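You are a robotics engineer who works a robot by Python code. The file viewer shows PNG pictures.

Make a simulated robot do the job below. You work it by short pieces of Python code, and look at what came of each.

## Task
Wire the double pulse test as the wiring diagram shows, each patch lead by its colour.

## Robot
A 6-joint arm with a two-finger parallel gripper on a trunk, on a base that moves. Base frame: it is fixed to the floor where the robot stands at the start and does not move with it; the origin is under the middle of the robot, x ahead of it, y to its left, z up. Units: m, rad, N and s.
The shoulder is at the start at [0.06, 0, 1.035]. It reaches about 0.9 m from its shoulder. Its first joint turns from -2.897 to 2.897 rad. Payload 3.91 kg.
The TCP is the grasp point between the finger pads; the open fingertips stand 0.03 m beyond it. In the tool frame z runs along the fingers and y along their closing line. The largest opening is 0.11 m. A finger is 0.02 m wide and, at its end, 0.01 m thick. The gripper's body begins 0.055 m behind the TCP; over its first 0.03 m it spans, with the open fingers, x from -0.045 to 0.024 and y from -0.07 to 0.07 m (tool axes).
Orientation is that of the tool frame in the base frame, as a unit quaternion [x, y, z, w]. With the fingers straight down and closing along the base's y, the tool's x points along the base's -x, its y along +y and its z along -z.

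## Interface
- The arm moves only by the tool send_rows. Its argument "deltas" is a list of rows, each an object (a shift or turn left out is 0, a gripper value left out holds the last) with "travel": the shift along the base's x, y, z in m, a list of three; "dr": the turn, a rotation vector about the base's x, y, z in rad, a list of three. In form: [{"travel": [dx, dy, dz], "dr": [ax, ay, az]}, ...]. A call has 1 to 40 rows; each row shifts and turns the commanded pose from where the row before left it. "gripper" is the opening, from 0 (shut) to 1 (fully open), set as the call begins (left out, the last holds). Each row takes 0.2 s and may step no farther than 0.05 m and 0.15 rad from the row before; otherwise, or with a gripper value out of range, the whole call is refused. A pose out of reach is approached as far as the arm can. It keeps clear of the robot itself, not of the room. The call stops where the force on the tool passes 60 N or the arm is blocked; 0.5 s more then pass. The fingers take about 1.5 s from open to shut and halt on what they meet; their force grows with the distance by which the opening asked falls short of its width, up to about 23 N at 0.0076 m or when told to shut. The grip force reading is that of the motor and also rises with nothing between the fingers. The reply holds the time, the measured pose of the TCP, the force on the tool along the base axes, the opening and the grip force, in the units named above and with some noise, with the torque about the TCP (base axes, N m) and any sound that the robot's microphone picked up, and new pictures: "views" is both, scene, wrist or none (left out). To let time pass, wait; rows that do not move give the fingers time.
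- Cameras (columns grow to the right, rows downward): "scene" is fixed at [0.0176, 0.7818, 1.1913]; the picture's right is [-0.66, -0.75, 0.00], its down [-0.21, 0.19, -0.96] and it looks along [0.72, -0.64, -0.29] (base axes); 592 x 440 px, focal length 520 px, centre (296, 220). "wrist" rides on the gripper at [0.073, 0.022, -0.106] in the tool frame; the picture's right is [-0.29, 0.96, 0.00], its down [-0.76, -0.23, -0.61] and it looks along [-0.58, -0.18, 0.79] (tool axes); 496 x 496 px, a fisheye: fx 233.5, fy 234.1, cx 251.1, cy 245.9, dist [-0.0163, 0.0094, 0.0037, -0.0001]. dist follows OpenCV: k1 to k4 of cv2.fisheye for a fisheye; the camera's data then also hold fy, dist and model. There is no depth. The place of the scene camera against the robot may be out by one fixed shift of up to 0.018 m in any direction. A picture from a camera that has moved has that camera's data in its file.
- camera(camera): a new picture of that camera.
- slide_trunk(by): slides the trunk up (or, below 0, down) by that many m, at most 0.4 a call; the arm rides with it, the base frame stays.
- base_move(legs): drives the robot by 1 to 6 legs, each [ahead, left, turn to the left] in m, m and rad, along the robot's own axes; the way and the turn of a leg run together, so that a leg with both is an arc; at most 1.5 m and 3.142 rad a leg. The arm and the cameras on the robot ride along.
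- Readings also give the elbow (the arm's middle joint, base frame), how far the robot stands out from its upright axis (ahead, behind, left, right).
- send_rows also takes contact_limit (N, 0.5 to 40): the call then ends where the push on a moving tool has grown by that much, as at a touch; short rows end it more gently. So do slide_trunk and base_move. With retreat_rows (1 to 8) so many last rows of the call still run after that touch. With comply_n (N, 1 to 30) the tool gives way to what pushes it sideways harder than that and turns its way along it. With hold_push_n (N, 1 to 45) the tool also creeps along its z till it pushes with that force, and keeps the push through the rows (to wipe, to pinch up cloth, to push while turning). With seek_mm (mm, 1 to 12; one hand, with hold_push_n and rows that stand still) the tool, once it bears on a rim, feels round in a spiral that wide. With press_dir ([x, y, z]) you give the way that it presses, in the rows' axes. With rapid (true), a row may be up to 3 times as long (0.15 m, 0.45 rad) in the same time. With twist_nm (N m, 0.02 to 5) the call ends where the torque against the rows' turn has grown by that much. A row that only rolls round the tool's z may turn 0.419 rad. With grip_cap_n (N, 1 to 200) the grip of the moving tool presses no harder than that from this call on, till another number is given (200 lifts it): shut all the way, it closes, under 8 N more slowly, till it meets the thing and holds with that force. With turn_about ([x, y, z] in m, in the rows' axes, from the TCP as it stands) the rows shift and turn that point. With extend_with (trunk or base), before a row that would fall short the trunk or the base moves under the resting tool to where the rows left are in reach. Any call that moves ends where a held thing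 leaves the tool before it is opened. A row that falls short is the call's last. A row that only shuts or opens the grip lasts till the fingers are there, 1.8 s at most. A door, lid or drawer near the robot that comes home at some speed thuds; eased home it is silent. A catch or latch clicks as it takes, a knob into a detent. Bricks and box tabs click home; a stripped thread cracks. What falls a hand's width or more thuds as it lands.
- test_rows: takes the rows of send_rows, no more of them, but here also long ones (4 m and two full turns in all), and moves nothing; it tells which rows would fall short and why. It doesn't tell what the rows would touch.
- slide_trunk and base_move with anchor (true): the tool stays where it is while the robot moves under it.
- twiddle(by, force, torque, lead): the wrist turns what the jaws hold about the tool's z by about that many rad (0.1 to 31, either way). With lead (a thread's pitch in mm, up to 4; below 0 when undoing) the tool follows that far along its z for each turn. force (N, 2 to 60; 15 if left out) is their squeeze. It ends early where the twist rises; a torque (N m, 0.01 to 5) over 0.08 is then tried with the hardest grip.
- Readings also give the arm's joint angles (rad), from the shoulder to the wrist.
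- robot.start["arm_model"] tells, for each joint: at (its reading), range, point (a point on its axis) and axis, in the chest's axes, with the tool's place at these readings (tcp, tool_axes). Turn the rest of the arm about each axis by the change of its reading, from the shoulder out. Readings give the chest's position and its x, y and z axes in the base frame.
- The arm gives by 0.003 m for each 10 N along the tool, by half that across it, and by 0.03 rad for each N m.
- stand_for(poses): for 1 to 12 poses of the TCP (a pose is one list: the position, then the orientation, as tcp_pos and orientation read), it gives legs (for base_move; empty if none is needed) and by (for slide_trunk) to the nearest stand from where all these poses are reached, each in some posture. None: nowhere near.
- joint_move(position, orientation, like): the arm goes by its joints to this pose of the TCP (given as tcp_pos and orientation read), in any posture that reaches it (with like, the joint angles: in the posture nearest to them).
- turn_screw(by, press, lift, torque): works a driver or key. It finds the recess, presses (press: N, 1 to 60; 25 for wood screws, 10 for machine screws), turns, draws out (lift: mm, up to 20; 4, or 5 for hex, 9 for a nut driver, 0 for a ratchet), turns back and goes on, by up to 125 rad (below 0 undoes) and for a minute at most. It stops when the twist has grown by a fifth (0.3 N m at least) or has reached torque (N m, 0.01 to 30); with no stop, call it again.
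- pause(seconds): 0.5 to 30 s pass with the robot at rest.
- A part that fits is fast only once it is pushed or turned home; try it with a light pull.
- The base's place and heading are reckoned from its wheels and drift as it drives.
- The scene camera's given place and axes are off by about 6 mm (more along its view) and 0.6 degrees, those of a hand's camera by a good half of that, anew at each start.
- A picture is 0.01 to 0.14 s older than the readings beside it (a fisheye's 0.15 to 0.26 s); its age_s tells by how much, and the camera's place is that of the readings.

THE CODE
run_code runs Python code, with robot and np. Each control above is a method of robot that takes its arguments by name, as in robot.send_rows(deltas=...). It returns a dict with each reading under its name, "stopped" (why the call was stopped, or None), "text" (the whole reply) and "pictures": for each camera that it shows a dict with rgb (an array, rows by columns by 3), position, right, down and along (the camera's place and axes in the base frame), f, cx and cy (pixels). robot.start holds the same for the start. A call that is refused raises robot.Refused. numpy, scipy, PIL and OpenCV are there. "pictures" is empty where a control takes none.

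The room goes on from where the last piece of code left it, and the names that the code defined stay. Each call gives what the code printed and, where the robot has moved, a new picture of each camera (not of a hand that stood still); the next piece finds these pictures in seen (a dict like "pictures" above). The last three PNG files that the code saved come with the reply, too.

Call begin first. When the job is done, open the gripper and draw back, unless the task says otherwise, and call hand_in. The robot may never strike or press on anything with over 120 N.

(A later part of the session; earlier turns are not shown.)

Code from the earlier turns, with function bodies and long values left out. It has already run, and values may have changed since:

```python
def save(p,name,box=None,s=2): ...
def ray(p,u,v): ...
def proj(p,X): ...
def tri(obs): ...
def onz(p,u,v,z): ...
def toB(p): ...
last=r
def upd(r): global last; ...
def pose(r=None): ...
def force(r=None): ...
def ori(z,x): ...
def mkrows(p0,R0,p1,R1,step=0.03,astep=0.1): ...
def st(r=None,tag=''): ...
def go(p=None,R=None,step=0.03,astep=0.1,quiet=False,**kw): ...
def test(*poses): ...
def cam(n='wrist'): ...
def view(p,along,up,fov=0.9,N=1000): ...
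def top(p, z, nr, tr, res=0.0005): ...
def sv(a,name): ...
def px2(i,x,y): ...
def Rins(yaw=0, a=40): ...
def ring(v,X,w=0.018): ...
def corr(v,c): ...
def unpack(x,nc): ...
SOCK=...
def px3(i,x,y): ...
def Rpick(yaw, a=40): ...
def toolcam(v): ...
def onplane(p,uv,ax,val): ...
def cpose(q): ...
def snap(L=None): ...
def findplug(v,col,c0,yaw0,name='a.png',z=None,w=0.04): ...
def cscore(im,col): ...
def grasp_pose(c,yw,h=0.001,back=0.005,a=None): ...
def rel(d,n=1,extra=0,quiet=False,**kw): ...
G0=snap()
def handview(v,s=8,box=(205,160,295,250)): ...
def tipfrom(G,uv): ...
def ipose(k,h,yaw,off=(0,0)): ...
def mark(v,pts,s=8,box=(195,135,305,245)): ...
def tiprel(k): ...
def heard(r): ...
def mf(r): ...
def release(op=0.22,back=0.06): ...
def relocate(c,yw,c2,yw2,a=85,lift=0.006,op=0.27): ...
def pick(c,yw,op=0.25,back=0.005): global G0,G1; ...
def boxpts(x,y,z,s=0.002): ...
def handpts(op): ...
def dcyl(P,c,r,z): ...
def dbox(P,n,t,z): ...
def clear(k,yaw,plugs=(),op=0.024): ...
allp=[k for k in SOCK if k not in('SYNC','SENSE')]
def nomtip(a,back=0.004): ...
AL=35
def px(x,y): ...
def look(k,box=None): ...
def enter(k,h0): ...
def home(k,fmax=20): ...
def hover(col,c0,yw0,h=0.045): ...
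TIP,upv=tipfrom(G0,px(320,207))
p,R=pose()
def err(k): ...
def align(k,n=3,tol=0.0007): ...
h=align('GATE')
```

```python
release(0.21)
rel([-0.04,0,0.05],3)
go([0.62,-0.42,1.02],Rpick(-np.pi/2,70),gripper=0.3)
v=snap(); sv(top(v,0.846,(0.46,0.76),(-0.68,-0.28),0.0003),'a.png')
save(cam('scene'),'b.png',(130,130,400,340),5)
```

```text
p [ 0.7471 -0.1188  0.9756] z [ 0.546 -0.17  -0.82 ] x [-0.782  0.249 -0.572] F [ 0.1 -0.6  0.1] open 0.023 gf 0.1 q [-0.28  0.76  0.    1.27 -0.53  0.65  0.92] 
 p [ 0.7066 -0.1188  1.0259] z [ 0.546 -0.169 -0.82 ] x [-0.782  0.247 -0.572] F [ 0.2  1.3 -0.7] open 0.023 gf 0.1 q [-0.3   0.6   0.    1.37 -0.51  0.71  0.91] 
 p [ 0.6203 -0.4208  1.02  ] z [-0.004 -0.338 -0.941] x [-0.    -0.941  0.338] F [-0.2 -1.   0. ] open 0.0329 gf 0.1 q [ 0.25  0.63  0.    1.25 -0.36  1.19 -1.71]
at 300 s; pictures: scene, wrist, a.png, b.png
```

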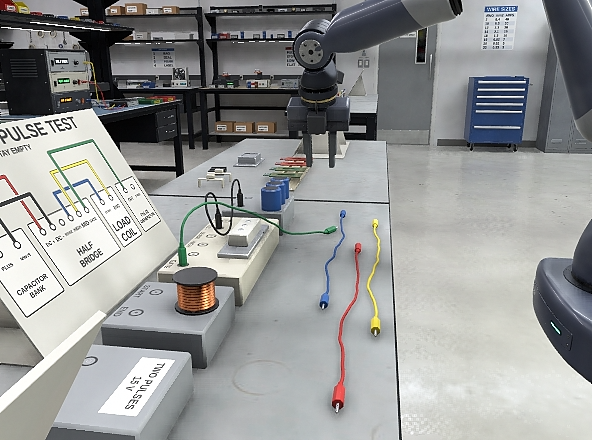

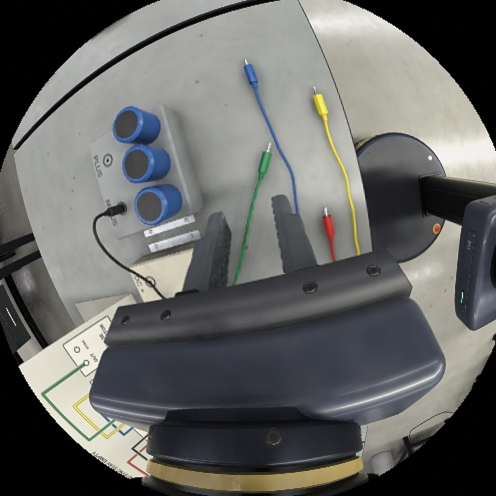

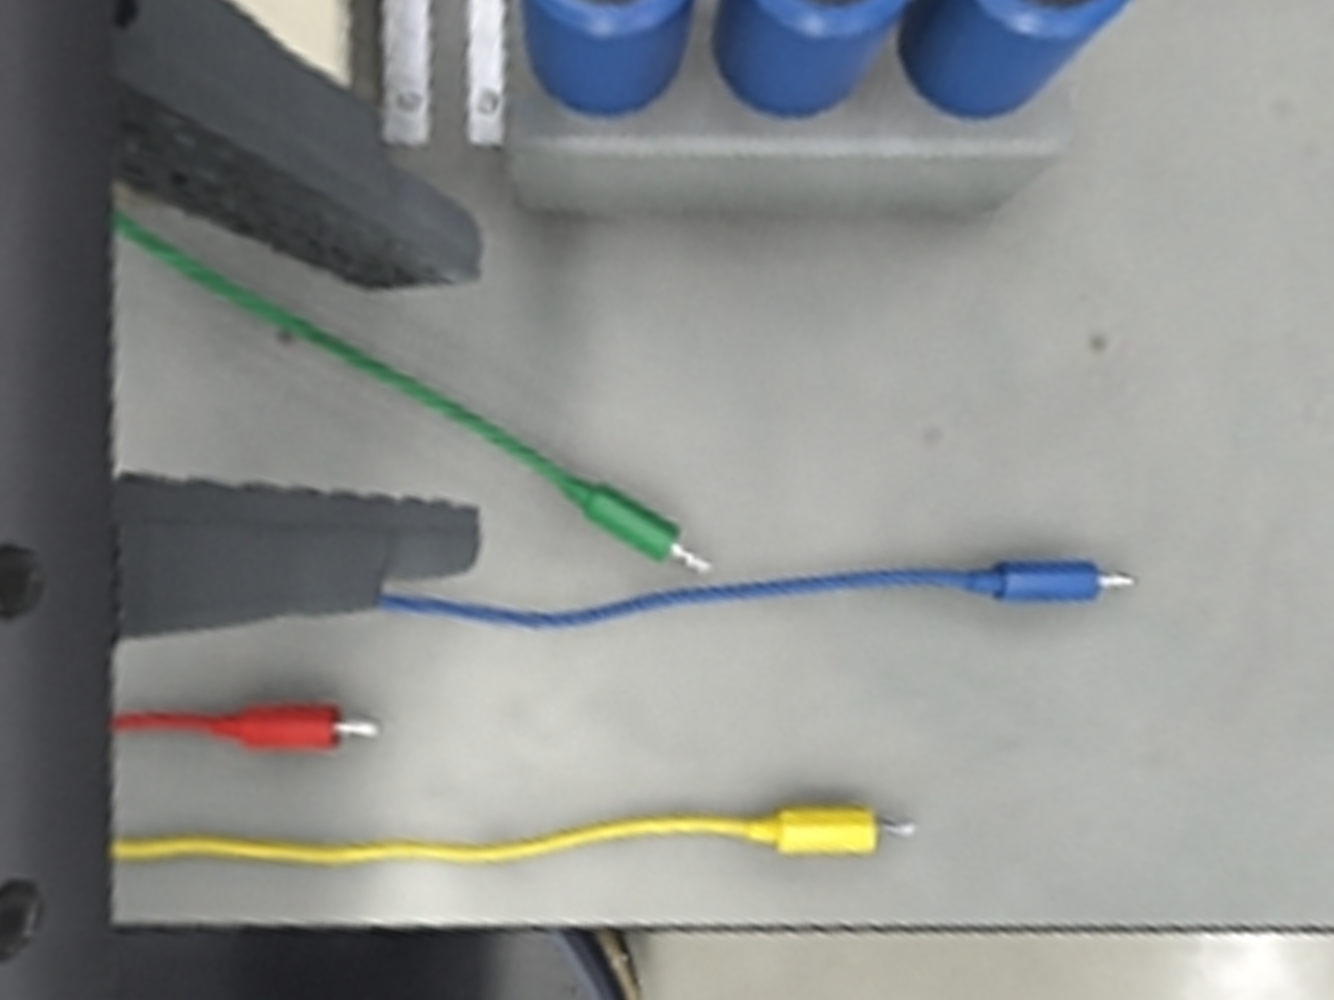

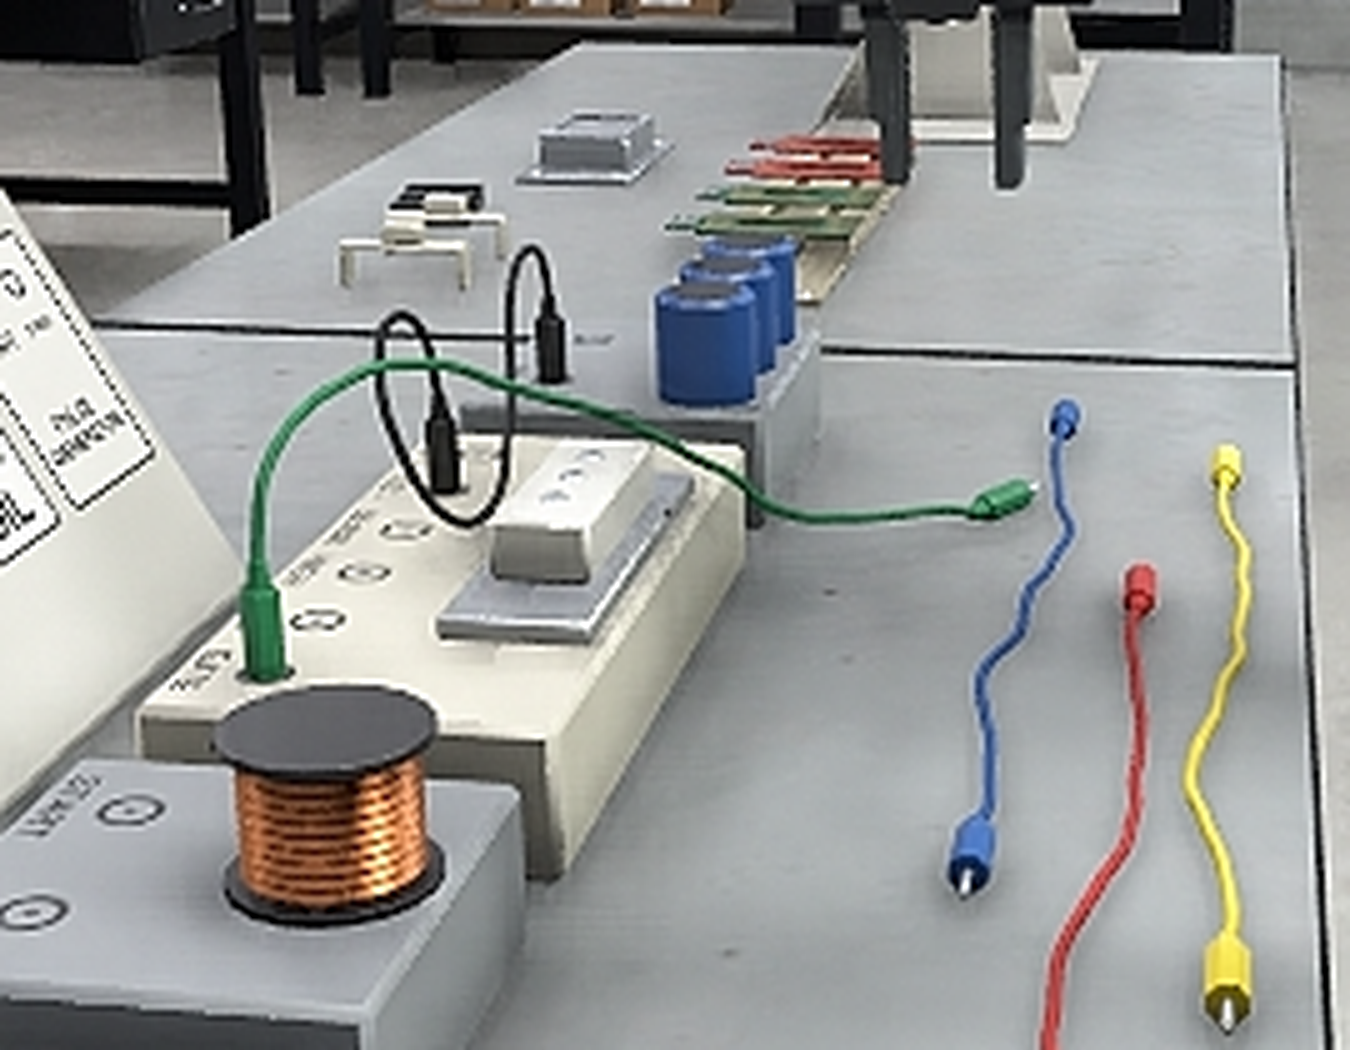

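```python
c,yw=findplug(v,'green',[0.6034,-0.4693],np.radians(-121),'b.png')
def pclear(c,yw):
    p,R=grasp_pose(c,yw,0,0.005); H=np.vstack([handpts(0.028),boxpts((-.045,0),(-.02,.02),(-.11,-.06),.005),boxpts((-.045,.045),(-.045,.045),(-.26,-.11),.01)]); P=H@R.T+p
    o={'hb':dbox(P,(.697,.83),(-.395,-.107),.891),'capm':dbox(P,(.695,.83),(-.582,-.437),.891),'coilm':dbox(P,(.699,.83),(-.07,.058),.891),'gen':dbox(P,(.70,.83),(.10,.228),.891),'coil':dcyl(P,(0.7315,-0.0057),0.028,0.932),'cap':min(dcyl(P,(0.7265,t_),0.0205,0.936) for t_ in (-.4624,-.51,-.558)),'block':dbox(P,(.713,.747),(-.296,-.204),.921),'sink':dbox(P,(.703,.757),(-.335,-.17),.90)}
    m=min(o,key=o.get); return f'{m}:{o[m]*1e3:.0f}'
for d in (0,5,10,15): print(d,pclear(c,yw+np.radians(d)))
```

```text
green centre [ 0.6033 -0.4692] yaw deg -121.5 cost 35.1
0 hb:1
5 hb:1
10 hb:-0
15 hb:6
at 300 s; pictures: b.png
```

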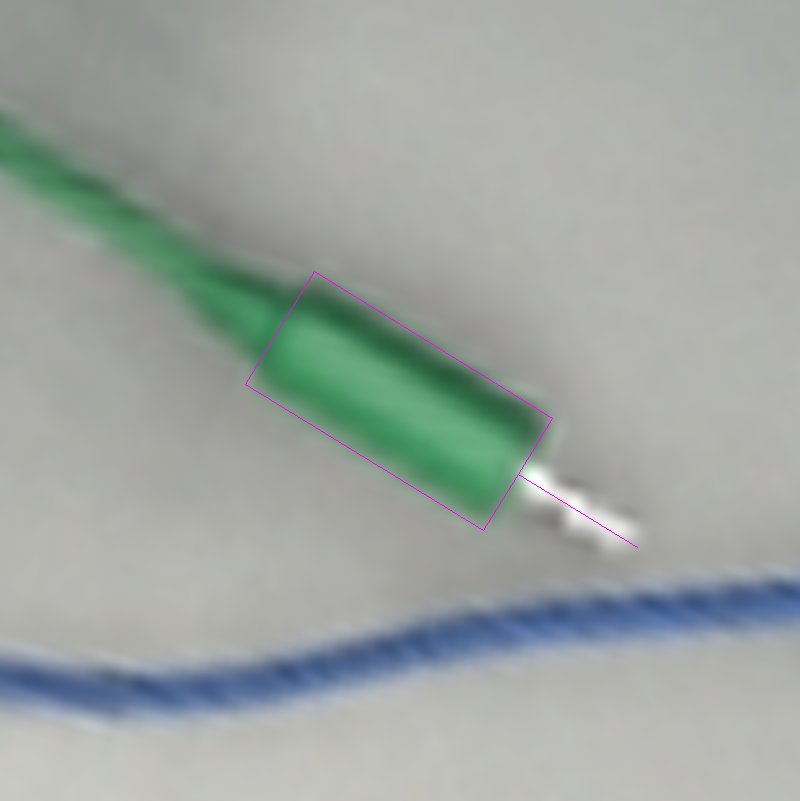

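```python
for AL in (42,45,48,50):
    TIP=nomtip(AL,0.006); print(AL,pclear(c,yw),[clear('OUT',y,allp) for y in (-0.4,-0.2,0,0.2)])
AL=48
p,R=grasp_pose(c,yw,0.0,0.006); test((p,R))
c,yw=hover('green',c,yw,0.04)
```

```text
42 capm:1 ['END:81', 'coil:71', 'coil:55', 'coil:42']
45 capm:1 ['END:81', 'coil:71', 'coil:54', 'coil:40']
48 capm:3 ['END:81', 'coil:70', 'coil:53', 'coil:38']
50 capm:6 ['END:81', 'coil:70', 'coil:53', 'coil:37']
every row is in reach
 p [ 0.6118 -0.4549  0.91  ] z [-0.35  -0.572 -0.742] x [-0.387 -0.633  0.671] F [0.4 0.5 0.2] open 0.0329 gf 0.0 q [ 0.19  0.98  0.    1.13 -0.7   1.38 -0.96] 
green centre [ 0.6029 -0.4713] yaw deg -121.2 cost 20.2
at 303 s; pictures: scene, wrist, b.png
```

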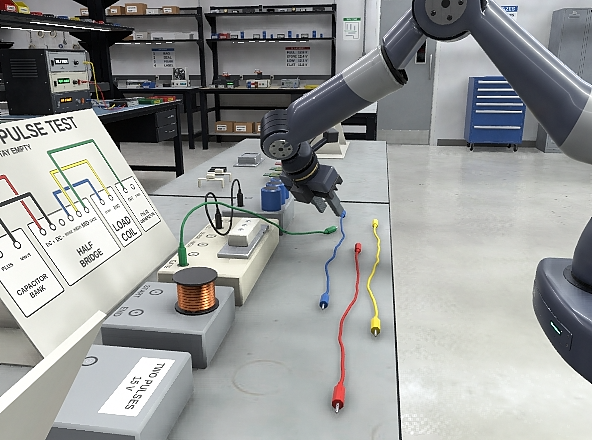

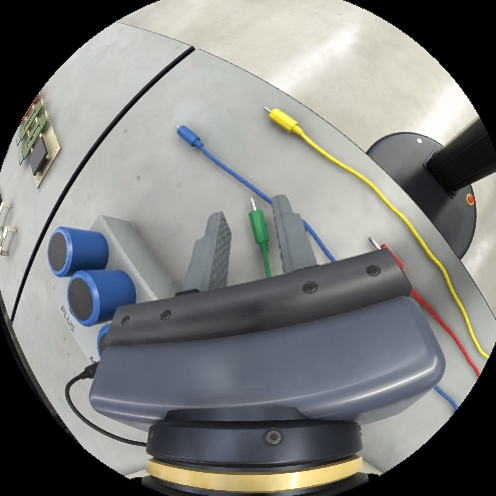

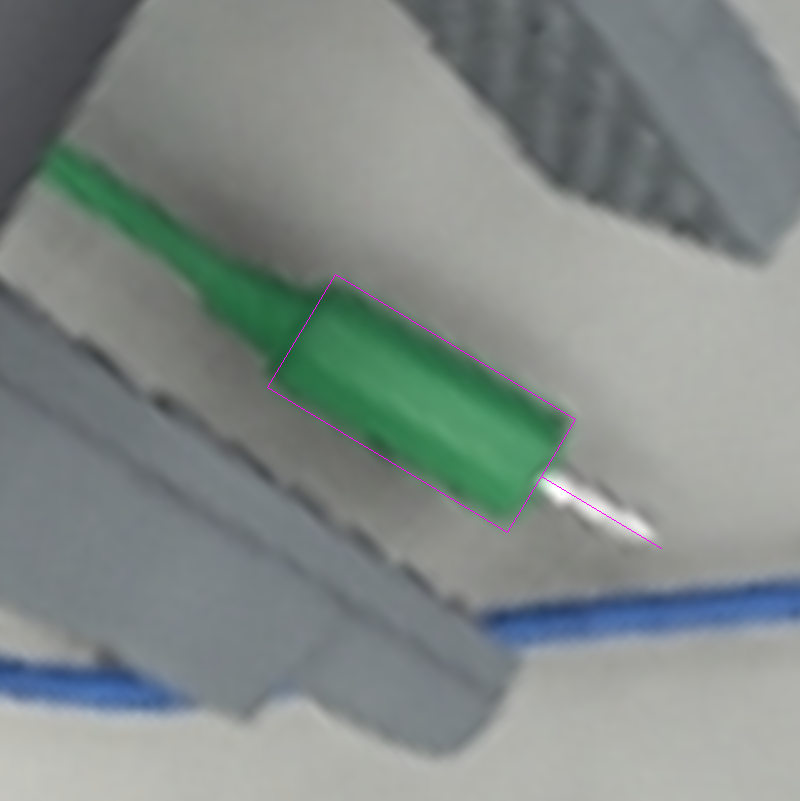

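```python
AL=50; print([pclear(c,yw+np.radians(d)) for d in (0,3,6)])
pick(c,yw+np.radians(3),op=0.23,back=0.007)
```

```text
['capm:6', 'capm:7', 'capm:10']
 p [ 0.611  -0.4536  0.8699] z [-0.299 -0.57  -0.765] x [-0.359 -0.676  0.644] F [ 1.   0.4 -0.7] open 0.025 gf 0.0 q [ 0.2   1.02  0.    1.19 -0.71  1.25 -0.95] STOP:stopped in row 8: the force on the tool changed by as much as was asked; the commanded pose now lies on the row's line, as far along as the tool got
corner [ 0.6056 -0.4639  0.8405]
 p [ 0.6109 -0.4535  0.8704] z [-0.299 -0.57  -0.765] x [-0.359 -0.676  0.644] F [ 0.1 -0.1  0.6] open 0.0112 gf 22.9 q [ 0.2   1.02  0.    1.19 -0.71  1.25 -0.95] 
 p [ 0.6098 -0.4539  0.9057] z [-0.3   -0.568 -0.766] x [-0.361 -0.676  0.642] F [-0.3  0.1 -0.5] open 0.0112 gf 23.1 q [ 0.2   0.96  0.    1.18 -0.7   1.3  -1.  ]
at 312 s; pictures: scene, wrist, a.png
```

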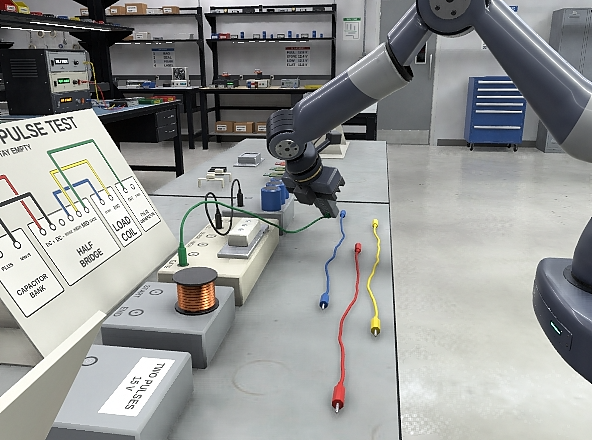

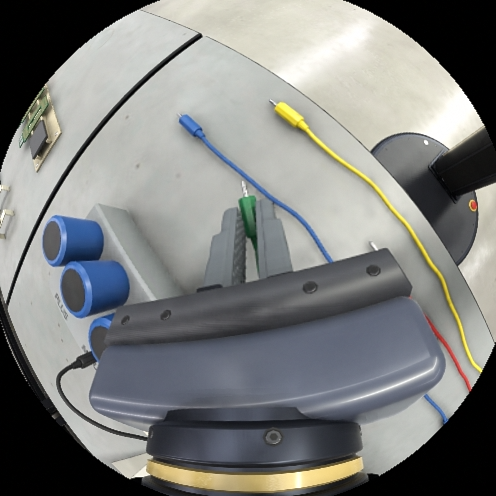

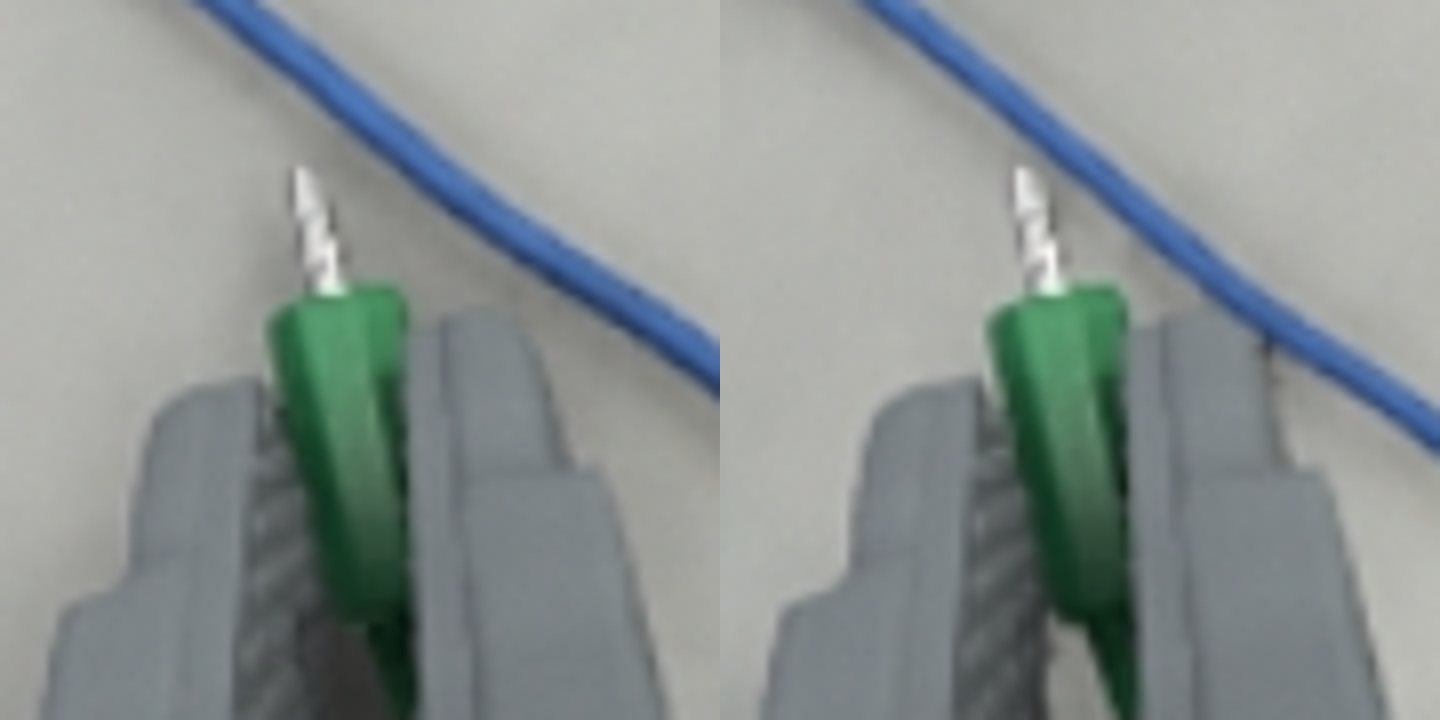

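```python
TIP,upv=tipfrom(G0,px(301,162)); print(TIP,upv,nomtip(50,0.007))
p,R=pose()
go([0.60,-0.36,1.0],R,step=0.02)
go([0.58,-0.18,1.03],Rins(0.6,AL),step=0.02)
go([0.62,0.03,1.04],Rins(-0.1,AL),step=0.02)
save(cam('scene'),'b.png',(80,100,400,400),4)
```

```text
[0.0201 0.0002 0.0484] [ 0.6428 -0.0007 -0.766 ] [0.0207 0.     0.0479]
 p [ 0.6021 -0.3593  0.9992] z [-0.299 -0.568 -0.766] x [-0.358 -0.678  0.642] F [-0.   0.1  0.4] open 0.0112 gf 22.3 q [ 0.02  0.76  0.    1.22 -0.62  1.52 -0.97] 
 p [ 0.5786 -0.18    1.0287] z [ 0.633  0.431 -0.642] x [-0.534 -0.358 -0.766] F [0.8 0.2 0.5] open 0.0112 gf 22.5 q [ 0.14  0.28  0.    1.96  1.28  0.58 -1.77] 
 p [ 0.5963 -0.0912  1.0348] z [ 0.733  0.233 -0.639] x [-0.61  -0.192 -0.769] F [ 0.7 -0.2 -0.6] open 0.0112 gf 22.8 q [-0.28  0.28  0.    1.94  0.7   0.06 -0.73]
at 319 s; pictures: scene, wrist, b.png
```

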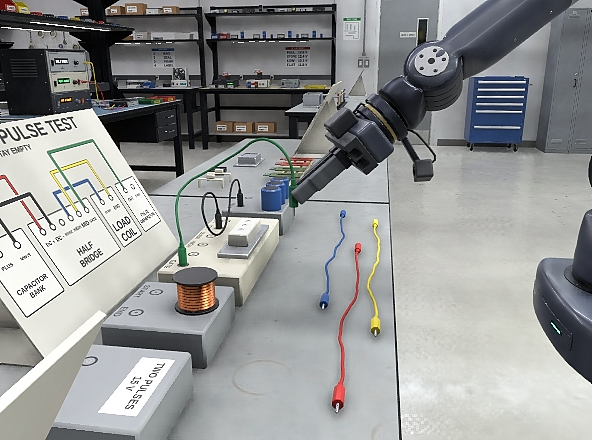

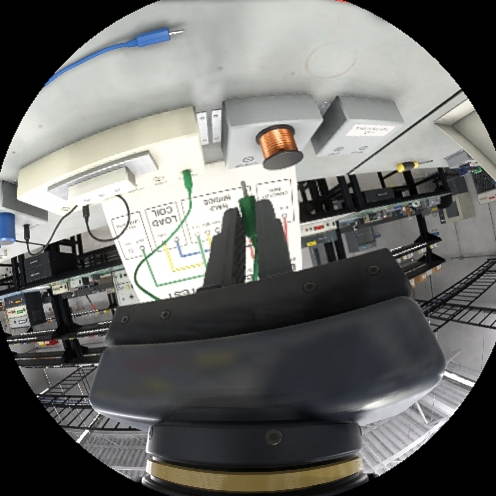

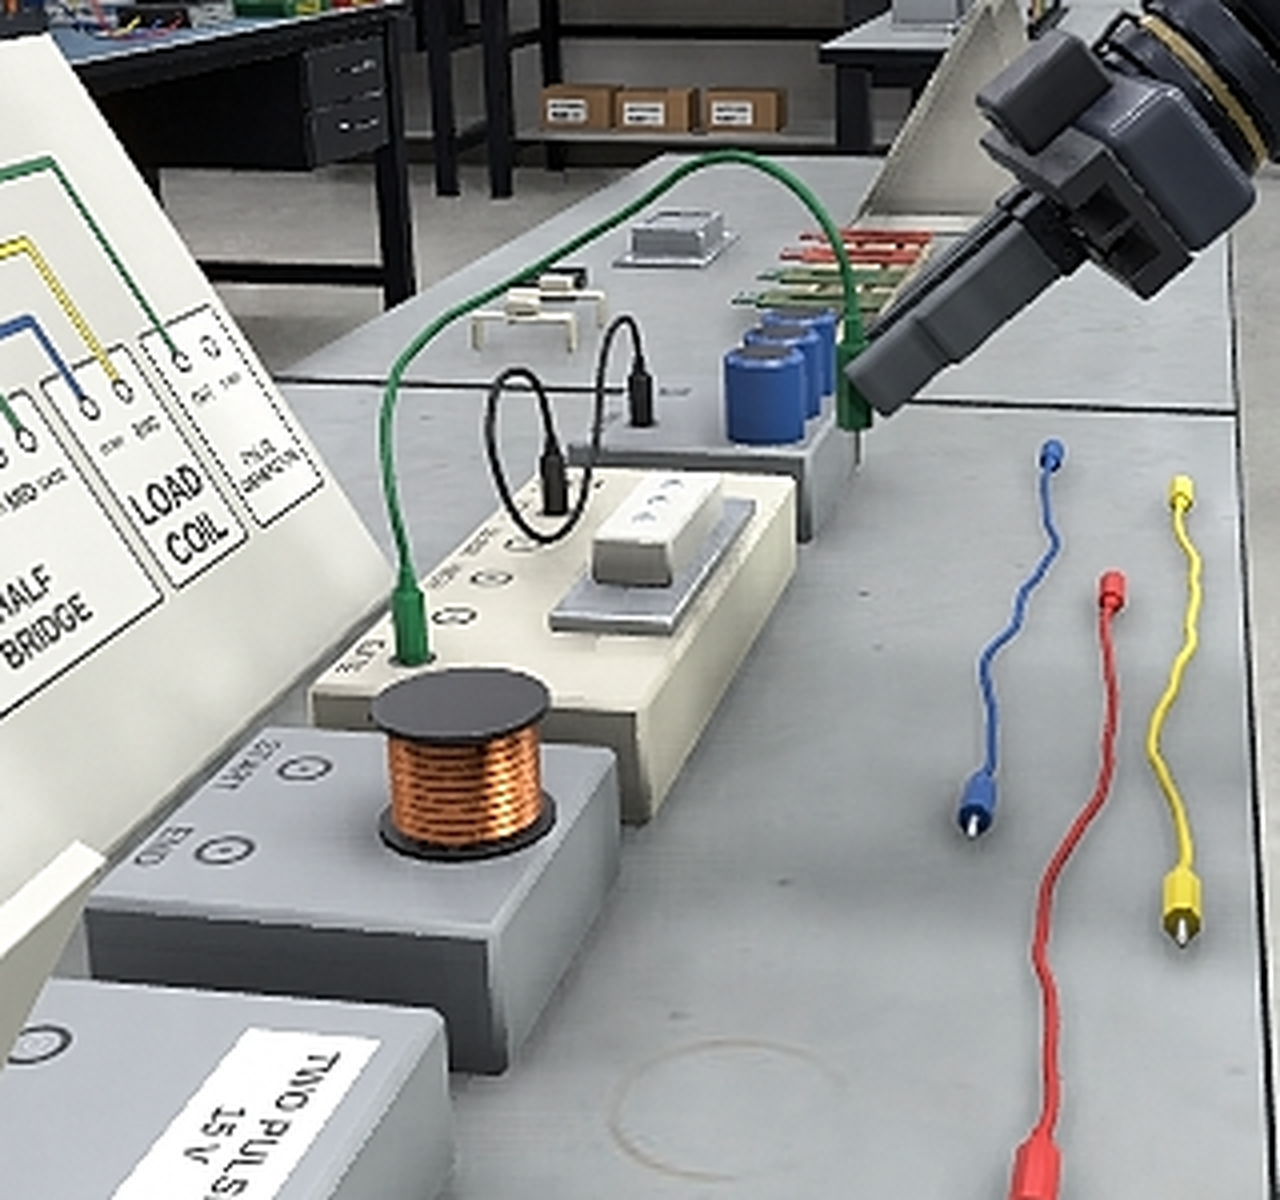

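```python
print(last['text'])
```

```text
time_s: 319.1
tcp_pos: [0.5191, 0.3073, 1.0348]
orientation: [-0.431, 0.796, 0.203, 0.373]
contact_force: [0.7, 0.3, -0.6]
torque: [-0.02, 0.02, 0.03]
opening: 0.0112
grip_force: 22.8
joint angles: [-0.278, 0.276, 0.0, 1.944, 0.705, 0.058, -0.731]
elbow: [0.2834, -0.0277, 1.3908]
out of reach, approached as far as the arm can: row 5 (row 5: the arm can't take that pose from this posture; short by 0.006 m and 0.017 rad)
joints allow a turn about the tool's z of: [3.84, -2.618]
trunk travel left (down, up): [-0.475, 0.115]
robot x, y, heading: [0.198, -0.1232, 0.667]
stands out: [0.55, 0.296, 0.296, 0.296]
chest position: [0.1983, -0.1215, 1.0353]
chest axes: [[0.7836, 0.6212, -0.0004], [-0.6212, 0.7836, -0.0007], [-0.0001, 0.0008, 1.0]]
at 319 s; pictures: none, as the robot has not moved
```

```python
def go(p=None,R=None,step=0.03,astep=0.1,quiet=False,**kw):
    p0,R0=pose(); p=p0 if p is None else np.array(p,float); R=R0 if R is None else R
    rows=mkrows(p0,R0,p,R,step,astep)
    for i in range(0,len(rows),40):
        r=upd(robot.send_rows(deltas=rows[i:i+40],**kw))
        if 'out of reach' in r['text']:
            st(r); raise RuntimeError([l for l in r['text'].split('\n') if 'out of reach' in l])
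        if r['stopped']: break
    if not quiet or r['stopped']: st(r)
    return r
def test(*poses,step=0.04):
    p0,R0=pose(); rows=[]
    for p,R in poses:
        rows+=mkrows(p0,R0,p,R,step,0.14); p0,R0=np.array(p,float),R
    r=robot.test_rows(deltas=rows[:40]); print(len(rows),r['text']); return r
p,R=pose()
path=[([0.70,-0.09,1.035],R),([0.73,0.03,1.02],Rins(0.0,AL)),ipose('OUT',0.05,0.0,(-0.01,0)),ipose('OUT',0.015,0.0)]
test(*path,ipose('OUT',-0.016,0.0))
```

```text
12 every row is in reach
at 319 s; pictures: scene, wrist
```

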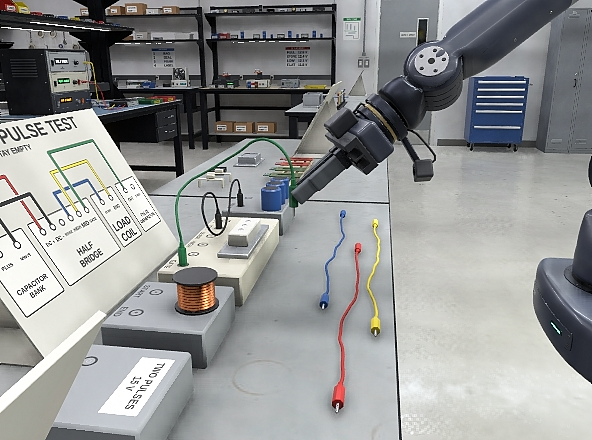

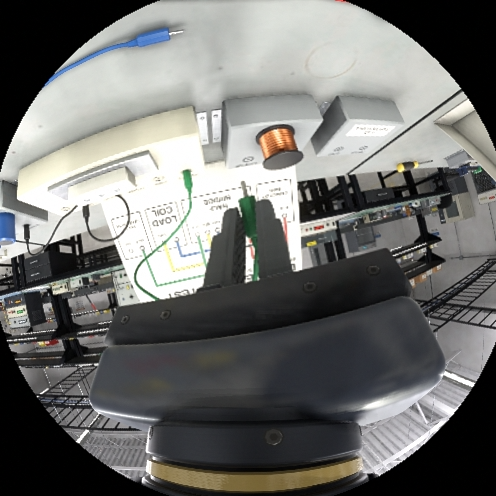

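```python
for q in path: go(*q,step=0.012)
h=align('OUT'); look('OUT');
```

```text
p [ 0.6992 -0.0904  1.0345] z [ 0.732  0.231 -0.641] x [-0.612 -0.191 -0.767] F [-0.6 -0.1  0.2] open 0.0112 gf 23.0 q [-0.22  0.51  0.    1.61  0.51  0.17 -0.56] 
 p [0.7298 0.0307 1.0204] z [ 0.766 -0.002 -0.643] x [-0.643 -0.001 -0.766] F [ 0.3 -0.8 -0.4] open 0.0112 gf 23.1 q [-0.54  0.71  0.    1.32 -0.94  0.5   1.23] 
 p [0.766  0.1324 0.9857] z [ 0.765 -0.002 -0.644] x [-0.644 -0.001 -0.765] F [-0.3 -0.  -0.5] open 0.0112 gf 22.6 q [-0.66  0.98  0.    0.94 -0.86  0.65  1.2 ] 
 p [0.7773 0.1343 0.9518] z [ 0.77   0.002 -0.638] x [-0.638  0.005 -0.77 ] F [ 0.3 -0.8  0.1] open 0.0112 gf 22.7 q [-0.65  1.05  0.    0.92 -0.92  0.61  1.26] 
err [-0.0012 -0.0003  0.    ] h 0.0158 ringscore 0.89
err [-0.0004  0.0002  0.    ] h 0.0152 ringscore 0.89
tip-socket [0.0001 0.     0.0152]
ring 0.8819657 [-0.0008  0.0002  0.    ]
at 330 s; pictures: scene, wrist, a.png
```

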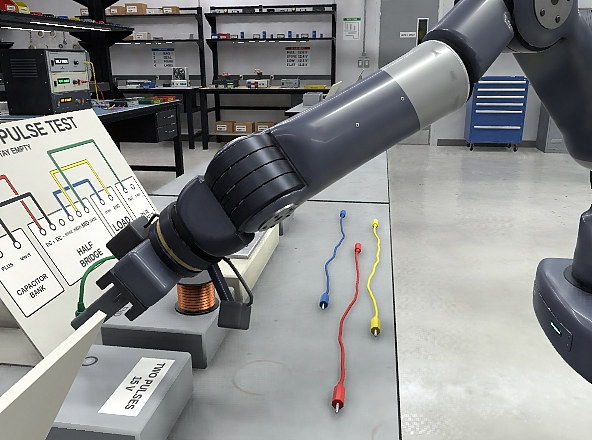

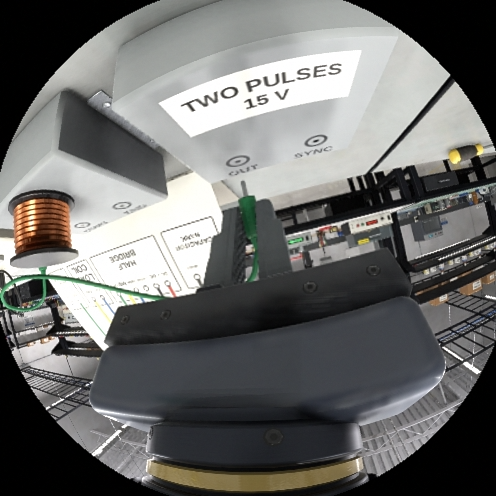

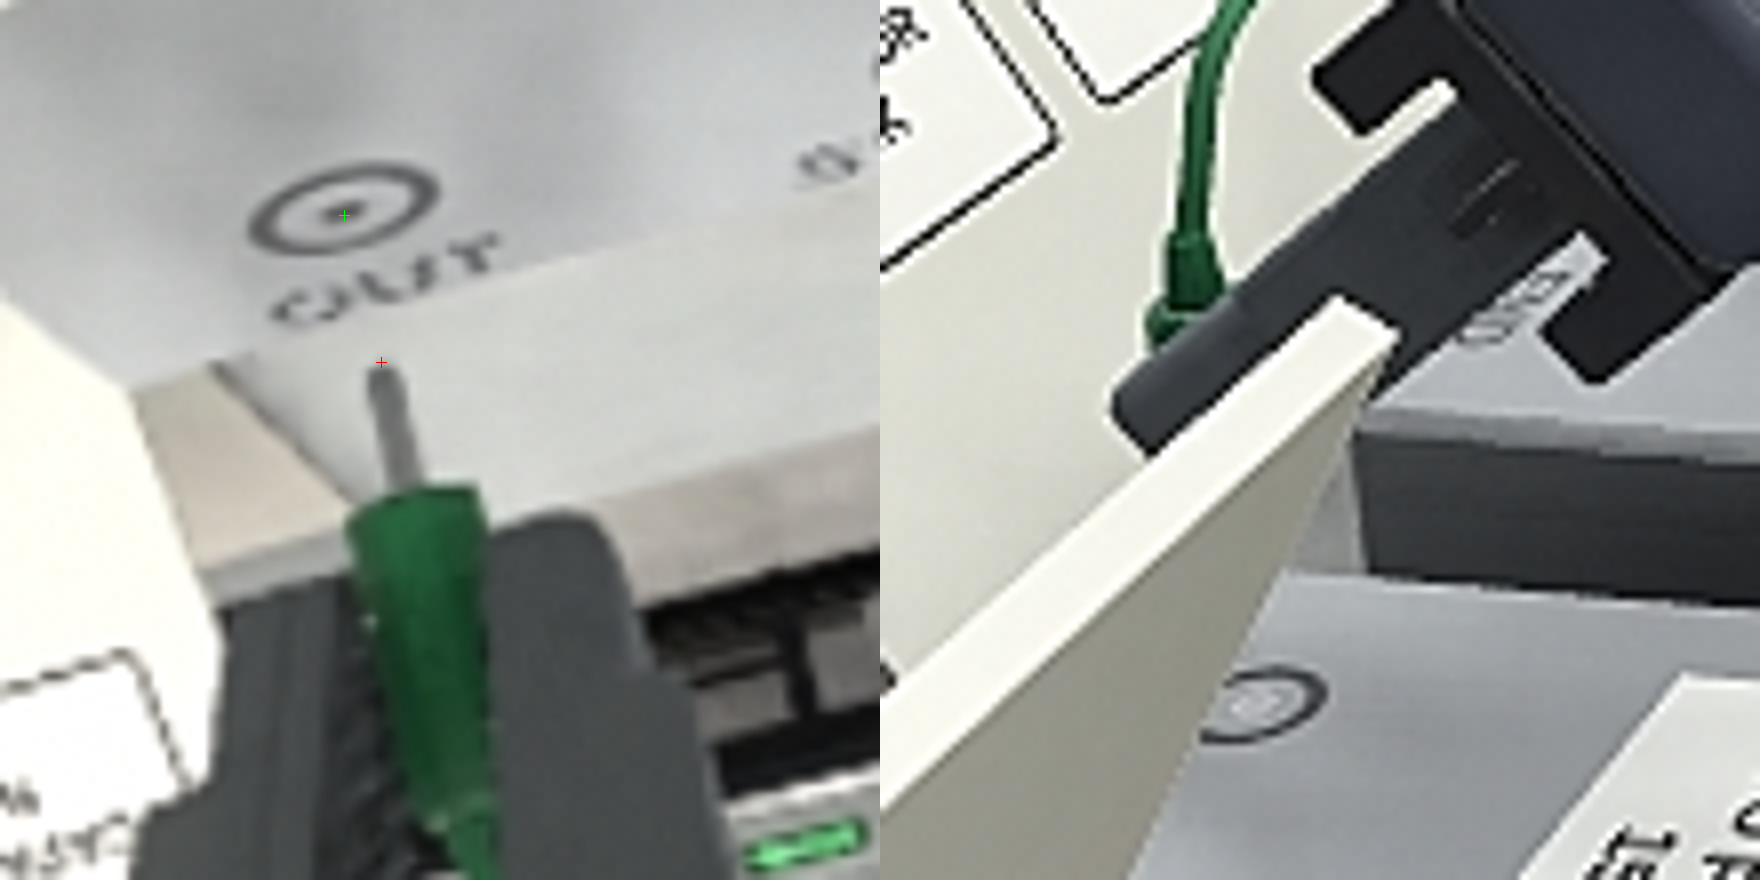

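```python
enter('OUT',h)
if tiprel('OUT')[2]<-0.0035: ok=home('OUT')
look('OUT');
```

```text
[ 0.0007 -0.0003  0.0019]
[0.0012 0.0002 0.0015] [-0.6  0.1  0. ] []
[-0.0002 -0.0001 -0.0004] [ 0.9  0.8 -1.2] []
[-0.0003  0.0008 -0.0019] [-0.7  0.4  0.3] []
[ 0.0009  0.0015 -0.0041] [0.4 1.  2. ] []
[ 0.0004  0.0008 -0.0052] [0.9 0.6 4.4] []
[-0.      0.0008 -0.0068] [0.3 0.4 2.6] []
[-0.0002 -0.0005 -0.0074] [0.2 0.1 3.2] []
[-0.0002 -0.0006 -0.0075] [-0.2  0.   4.1] []
[-0.0006  0.0002 -0.0085] [-0.1  0.2  5.6] []
[-0.0004  0.0002 -0.0088] [-0.4 -0.   6.8] []
[ 0.0009 -0.0005 -0.0101] [-0.2 -0.3  8.7] []
[ 0.0009 -0.0005 -0.0103] [-0.4 -0.8  9.3] []
[ 0.0004  0.0001 -0.0107] [-0.7 -1.2 10.5] []
[ 0.0004  0.0002 -0.0111] [-0.7 -0.5 11.9] []
[-0.0002  0.0016 -0.0137] [-0.1 -0.5  8.7] ['heard: snap']
[ 0.0002  0.0004 -0.0145] [-0.7 -1.  10.4] []
[ 0.0002  0.0004 -0.0146] [-0.5 -1.1 12.3] []
[ 0.0001  0.0004 -0.0146] [-0.9 -1.1 14.4] []
pull [ 0.0001  0.0003 -0.0145] [-0.4  1.4 -1.7] []
tip-socket [ 0.0002  0.0007 -0.0143]
ring 0.29058078 [0.001  0.0006 0.    ]
at 351 s; pictures: scene, wrist, a.png
```

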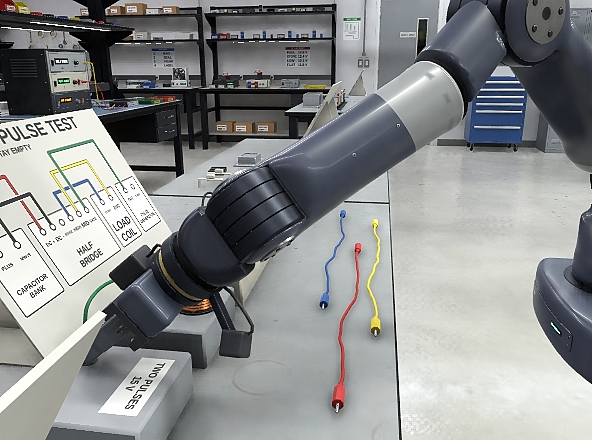

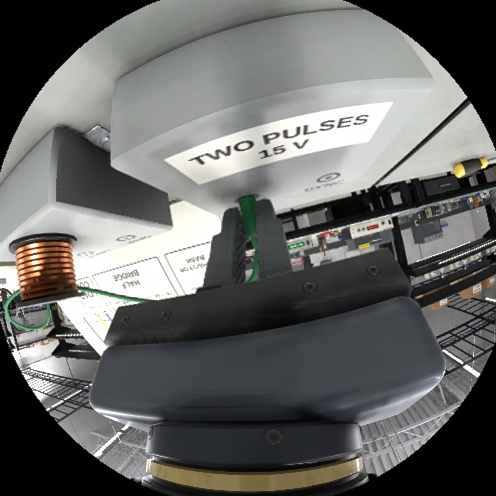

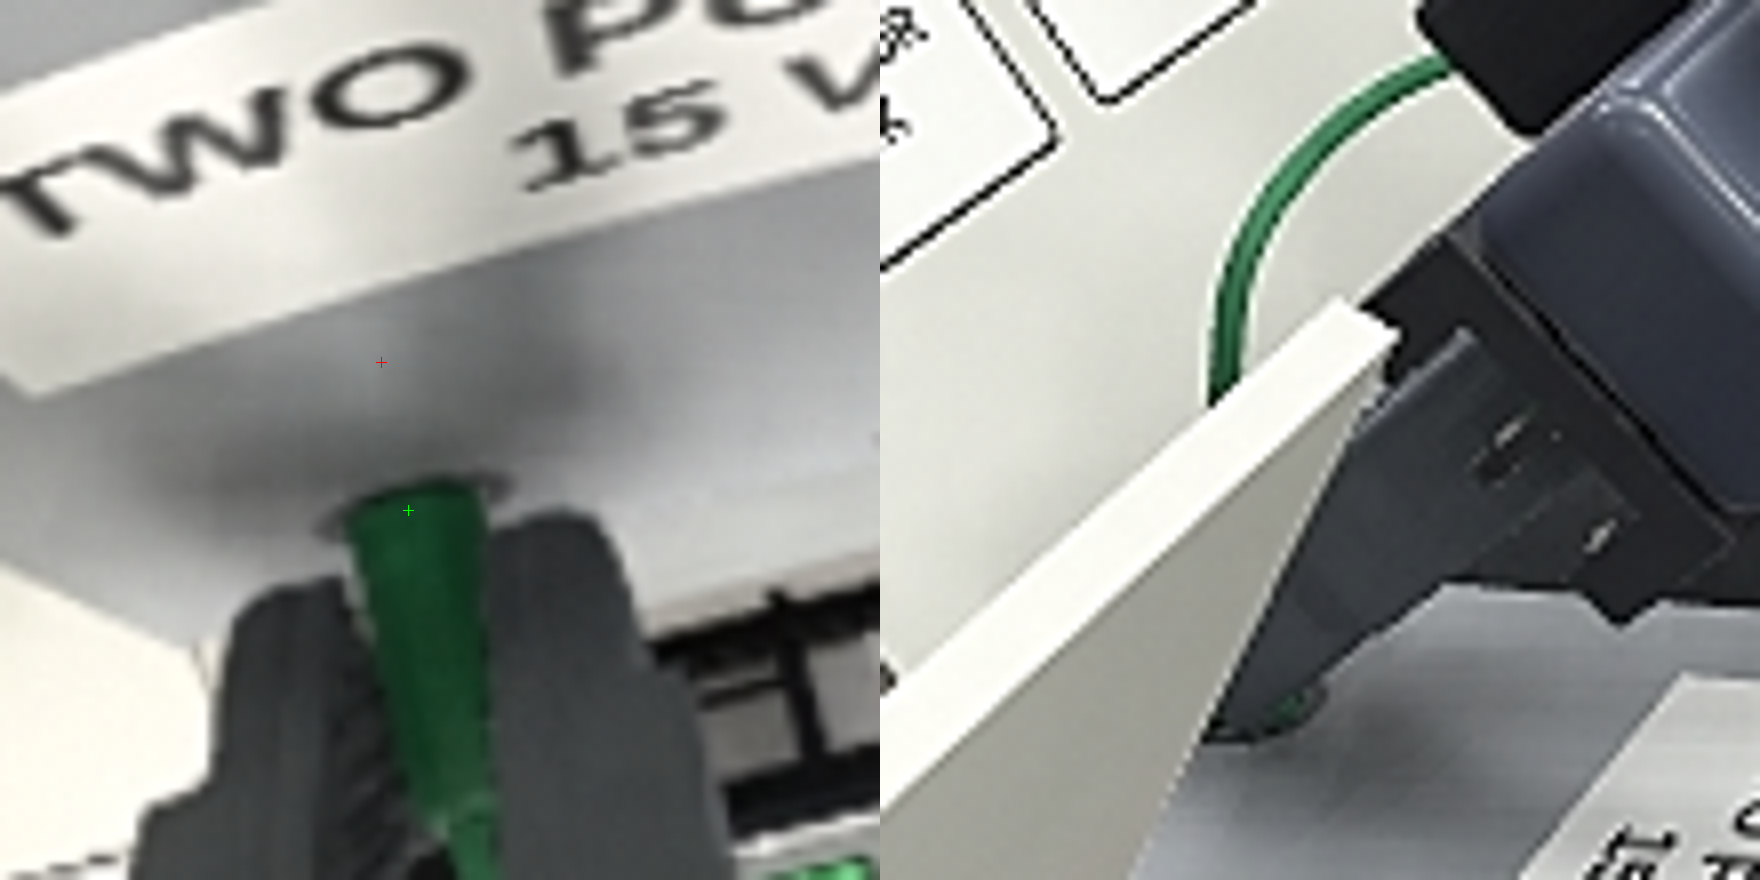

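```python
release(0.22)
rel([-0.04,0,0.06],4)
go([0.70,-0.08,1.07],ori([0.45,0,-1],[-1,0,0]))
va=snap(); sa=cam('scene')
go([0.70,-0.25,1.07],ori([0.45,0,-1],[-1,0,0]))
vb=snap(); sb=cam('scene')
sv(top(va,0.892,(0.66,0.96),(-0.36,0.2),0.0004),'a.png')
save(sb,'b.png',(40,150,340,400),5)
```

```text
p [0.7314 0.135  0.9604] z [ 0.765  0.001 -0.644] x [-0.644  0.003 -0.765] F [-0.1 -0.7  0.1] open 0.024 gf 0.0 q [-0.7   0.94  0.    1.1  -1.01  0.6   1.4 ] 
 p [0.6911 0.1335 1.021 ] z [ 0.765  0.001 -0.644] x [-0.644  0.003 -0.765] F [-0.1  0.1 -0.3] open 0.024 gf 0.1 q [-0.74  0.78  0.    1.2  -0.95  0.67  1.35] 
 p [ 0.7    -0.0783  1.0706] z [ 0.41   0.002 -0.912] x [-0.912 -0.004 -0.41 ] F [0.4 0.6 0.8] open 0.024 gf 0.1 q [-0.3   0.58  0.    1.19 -0.14  0.96  0.34] 
 p [ 0.699  -0.2504  1.0688] z [ 0.412 -0.002 -0.911] x [-0.911 -0.003 -0.412] F [-0.  -0.6 -0.6] open 0.024 gf 0.0 q [ 0.04  0.53  0.    1.28  0.03  0.91 -0.08]
at 362 s; pictures: scene, wrist, a.png, b.png
```

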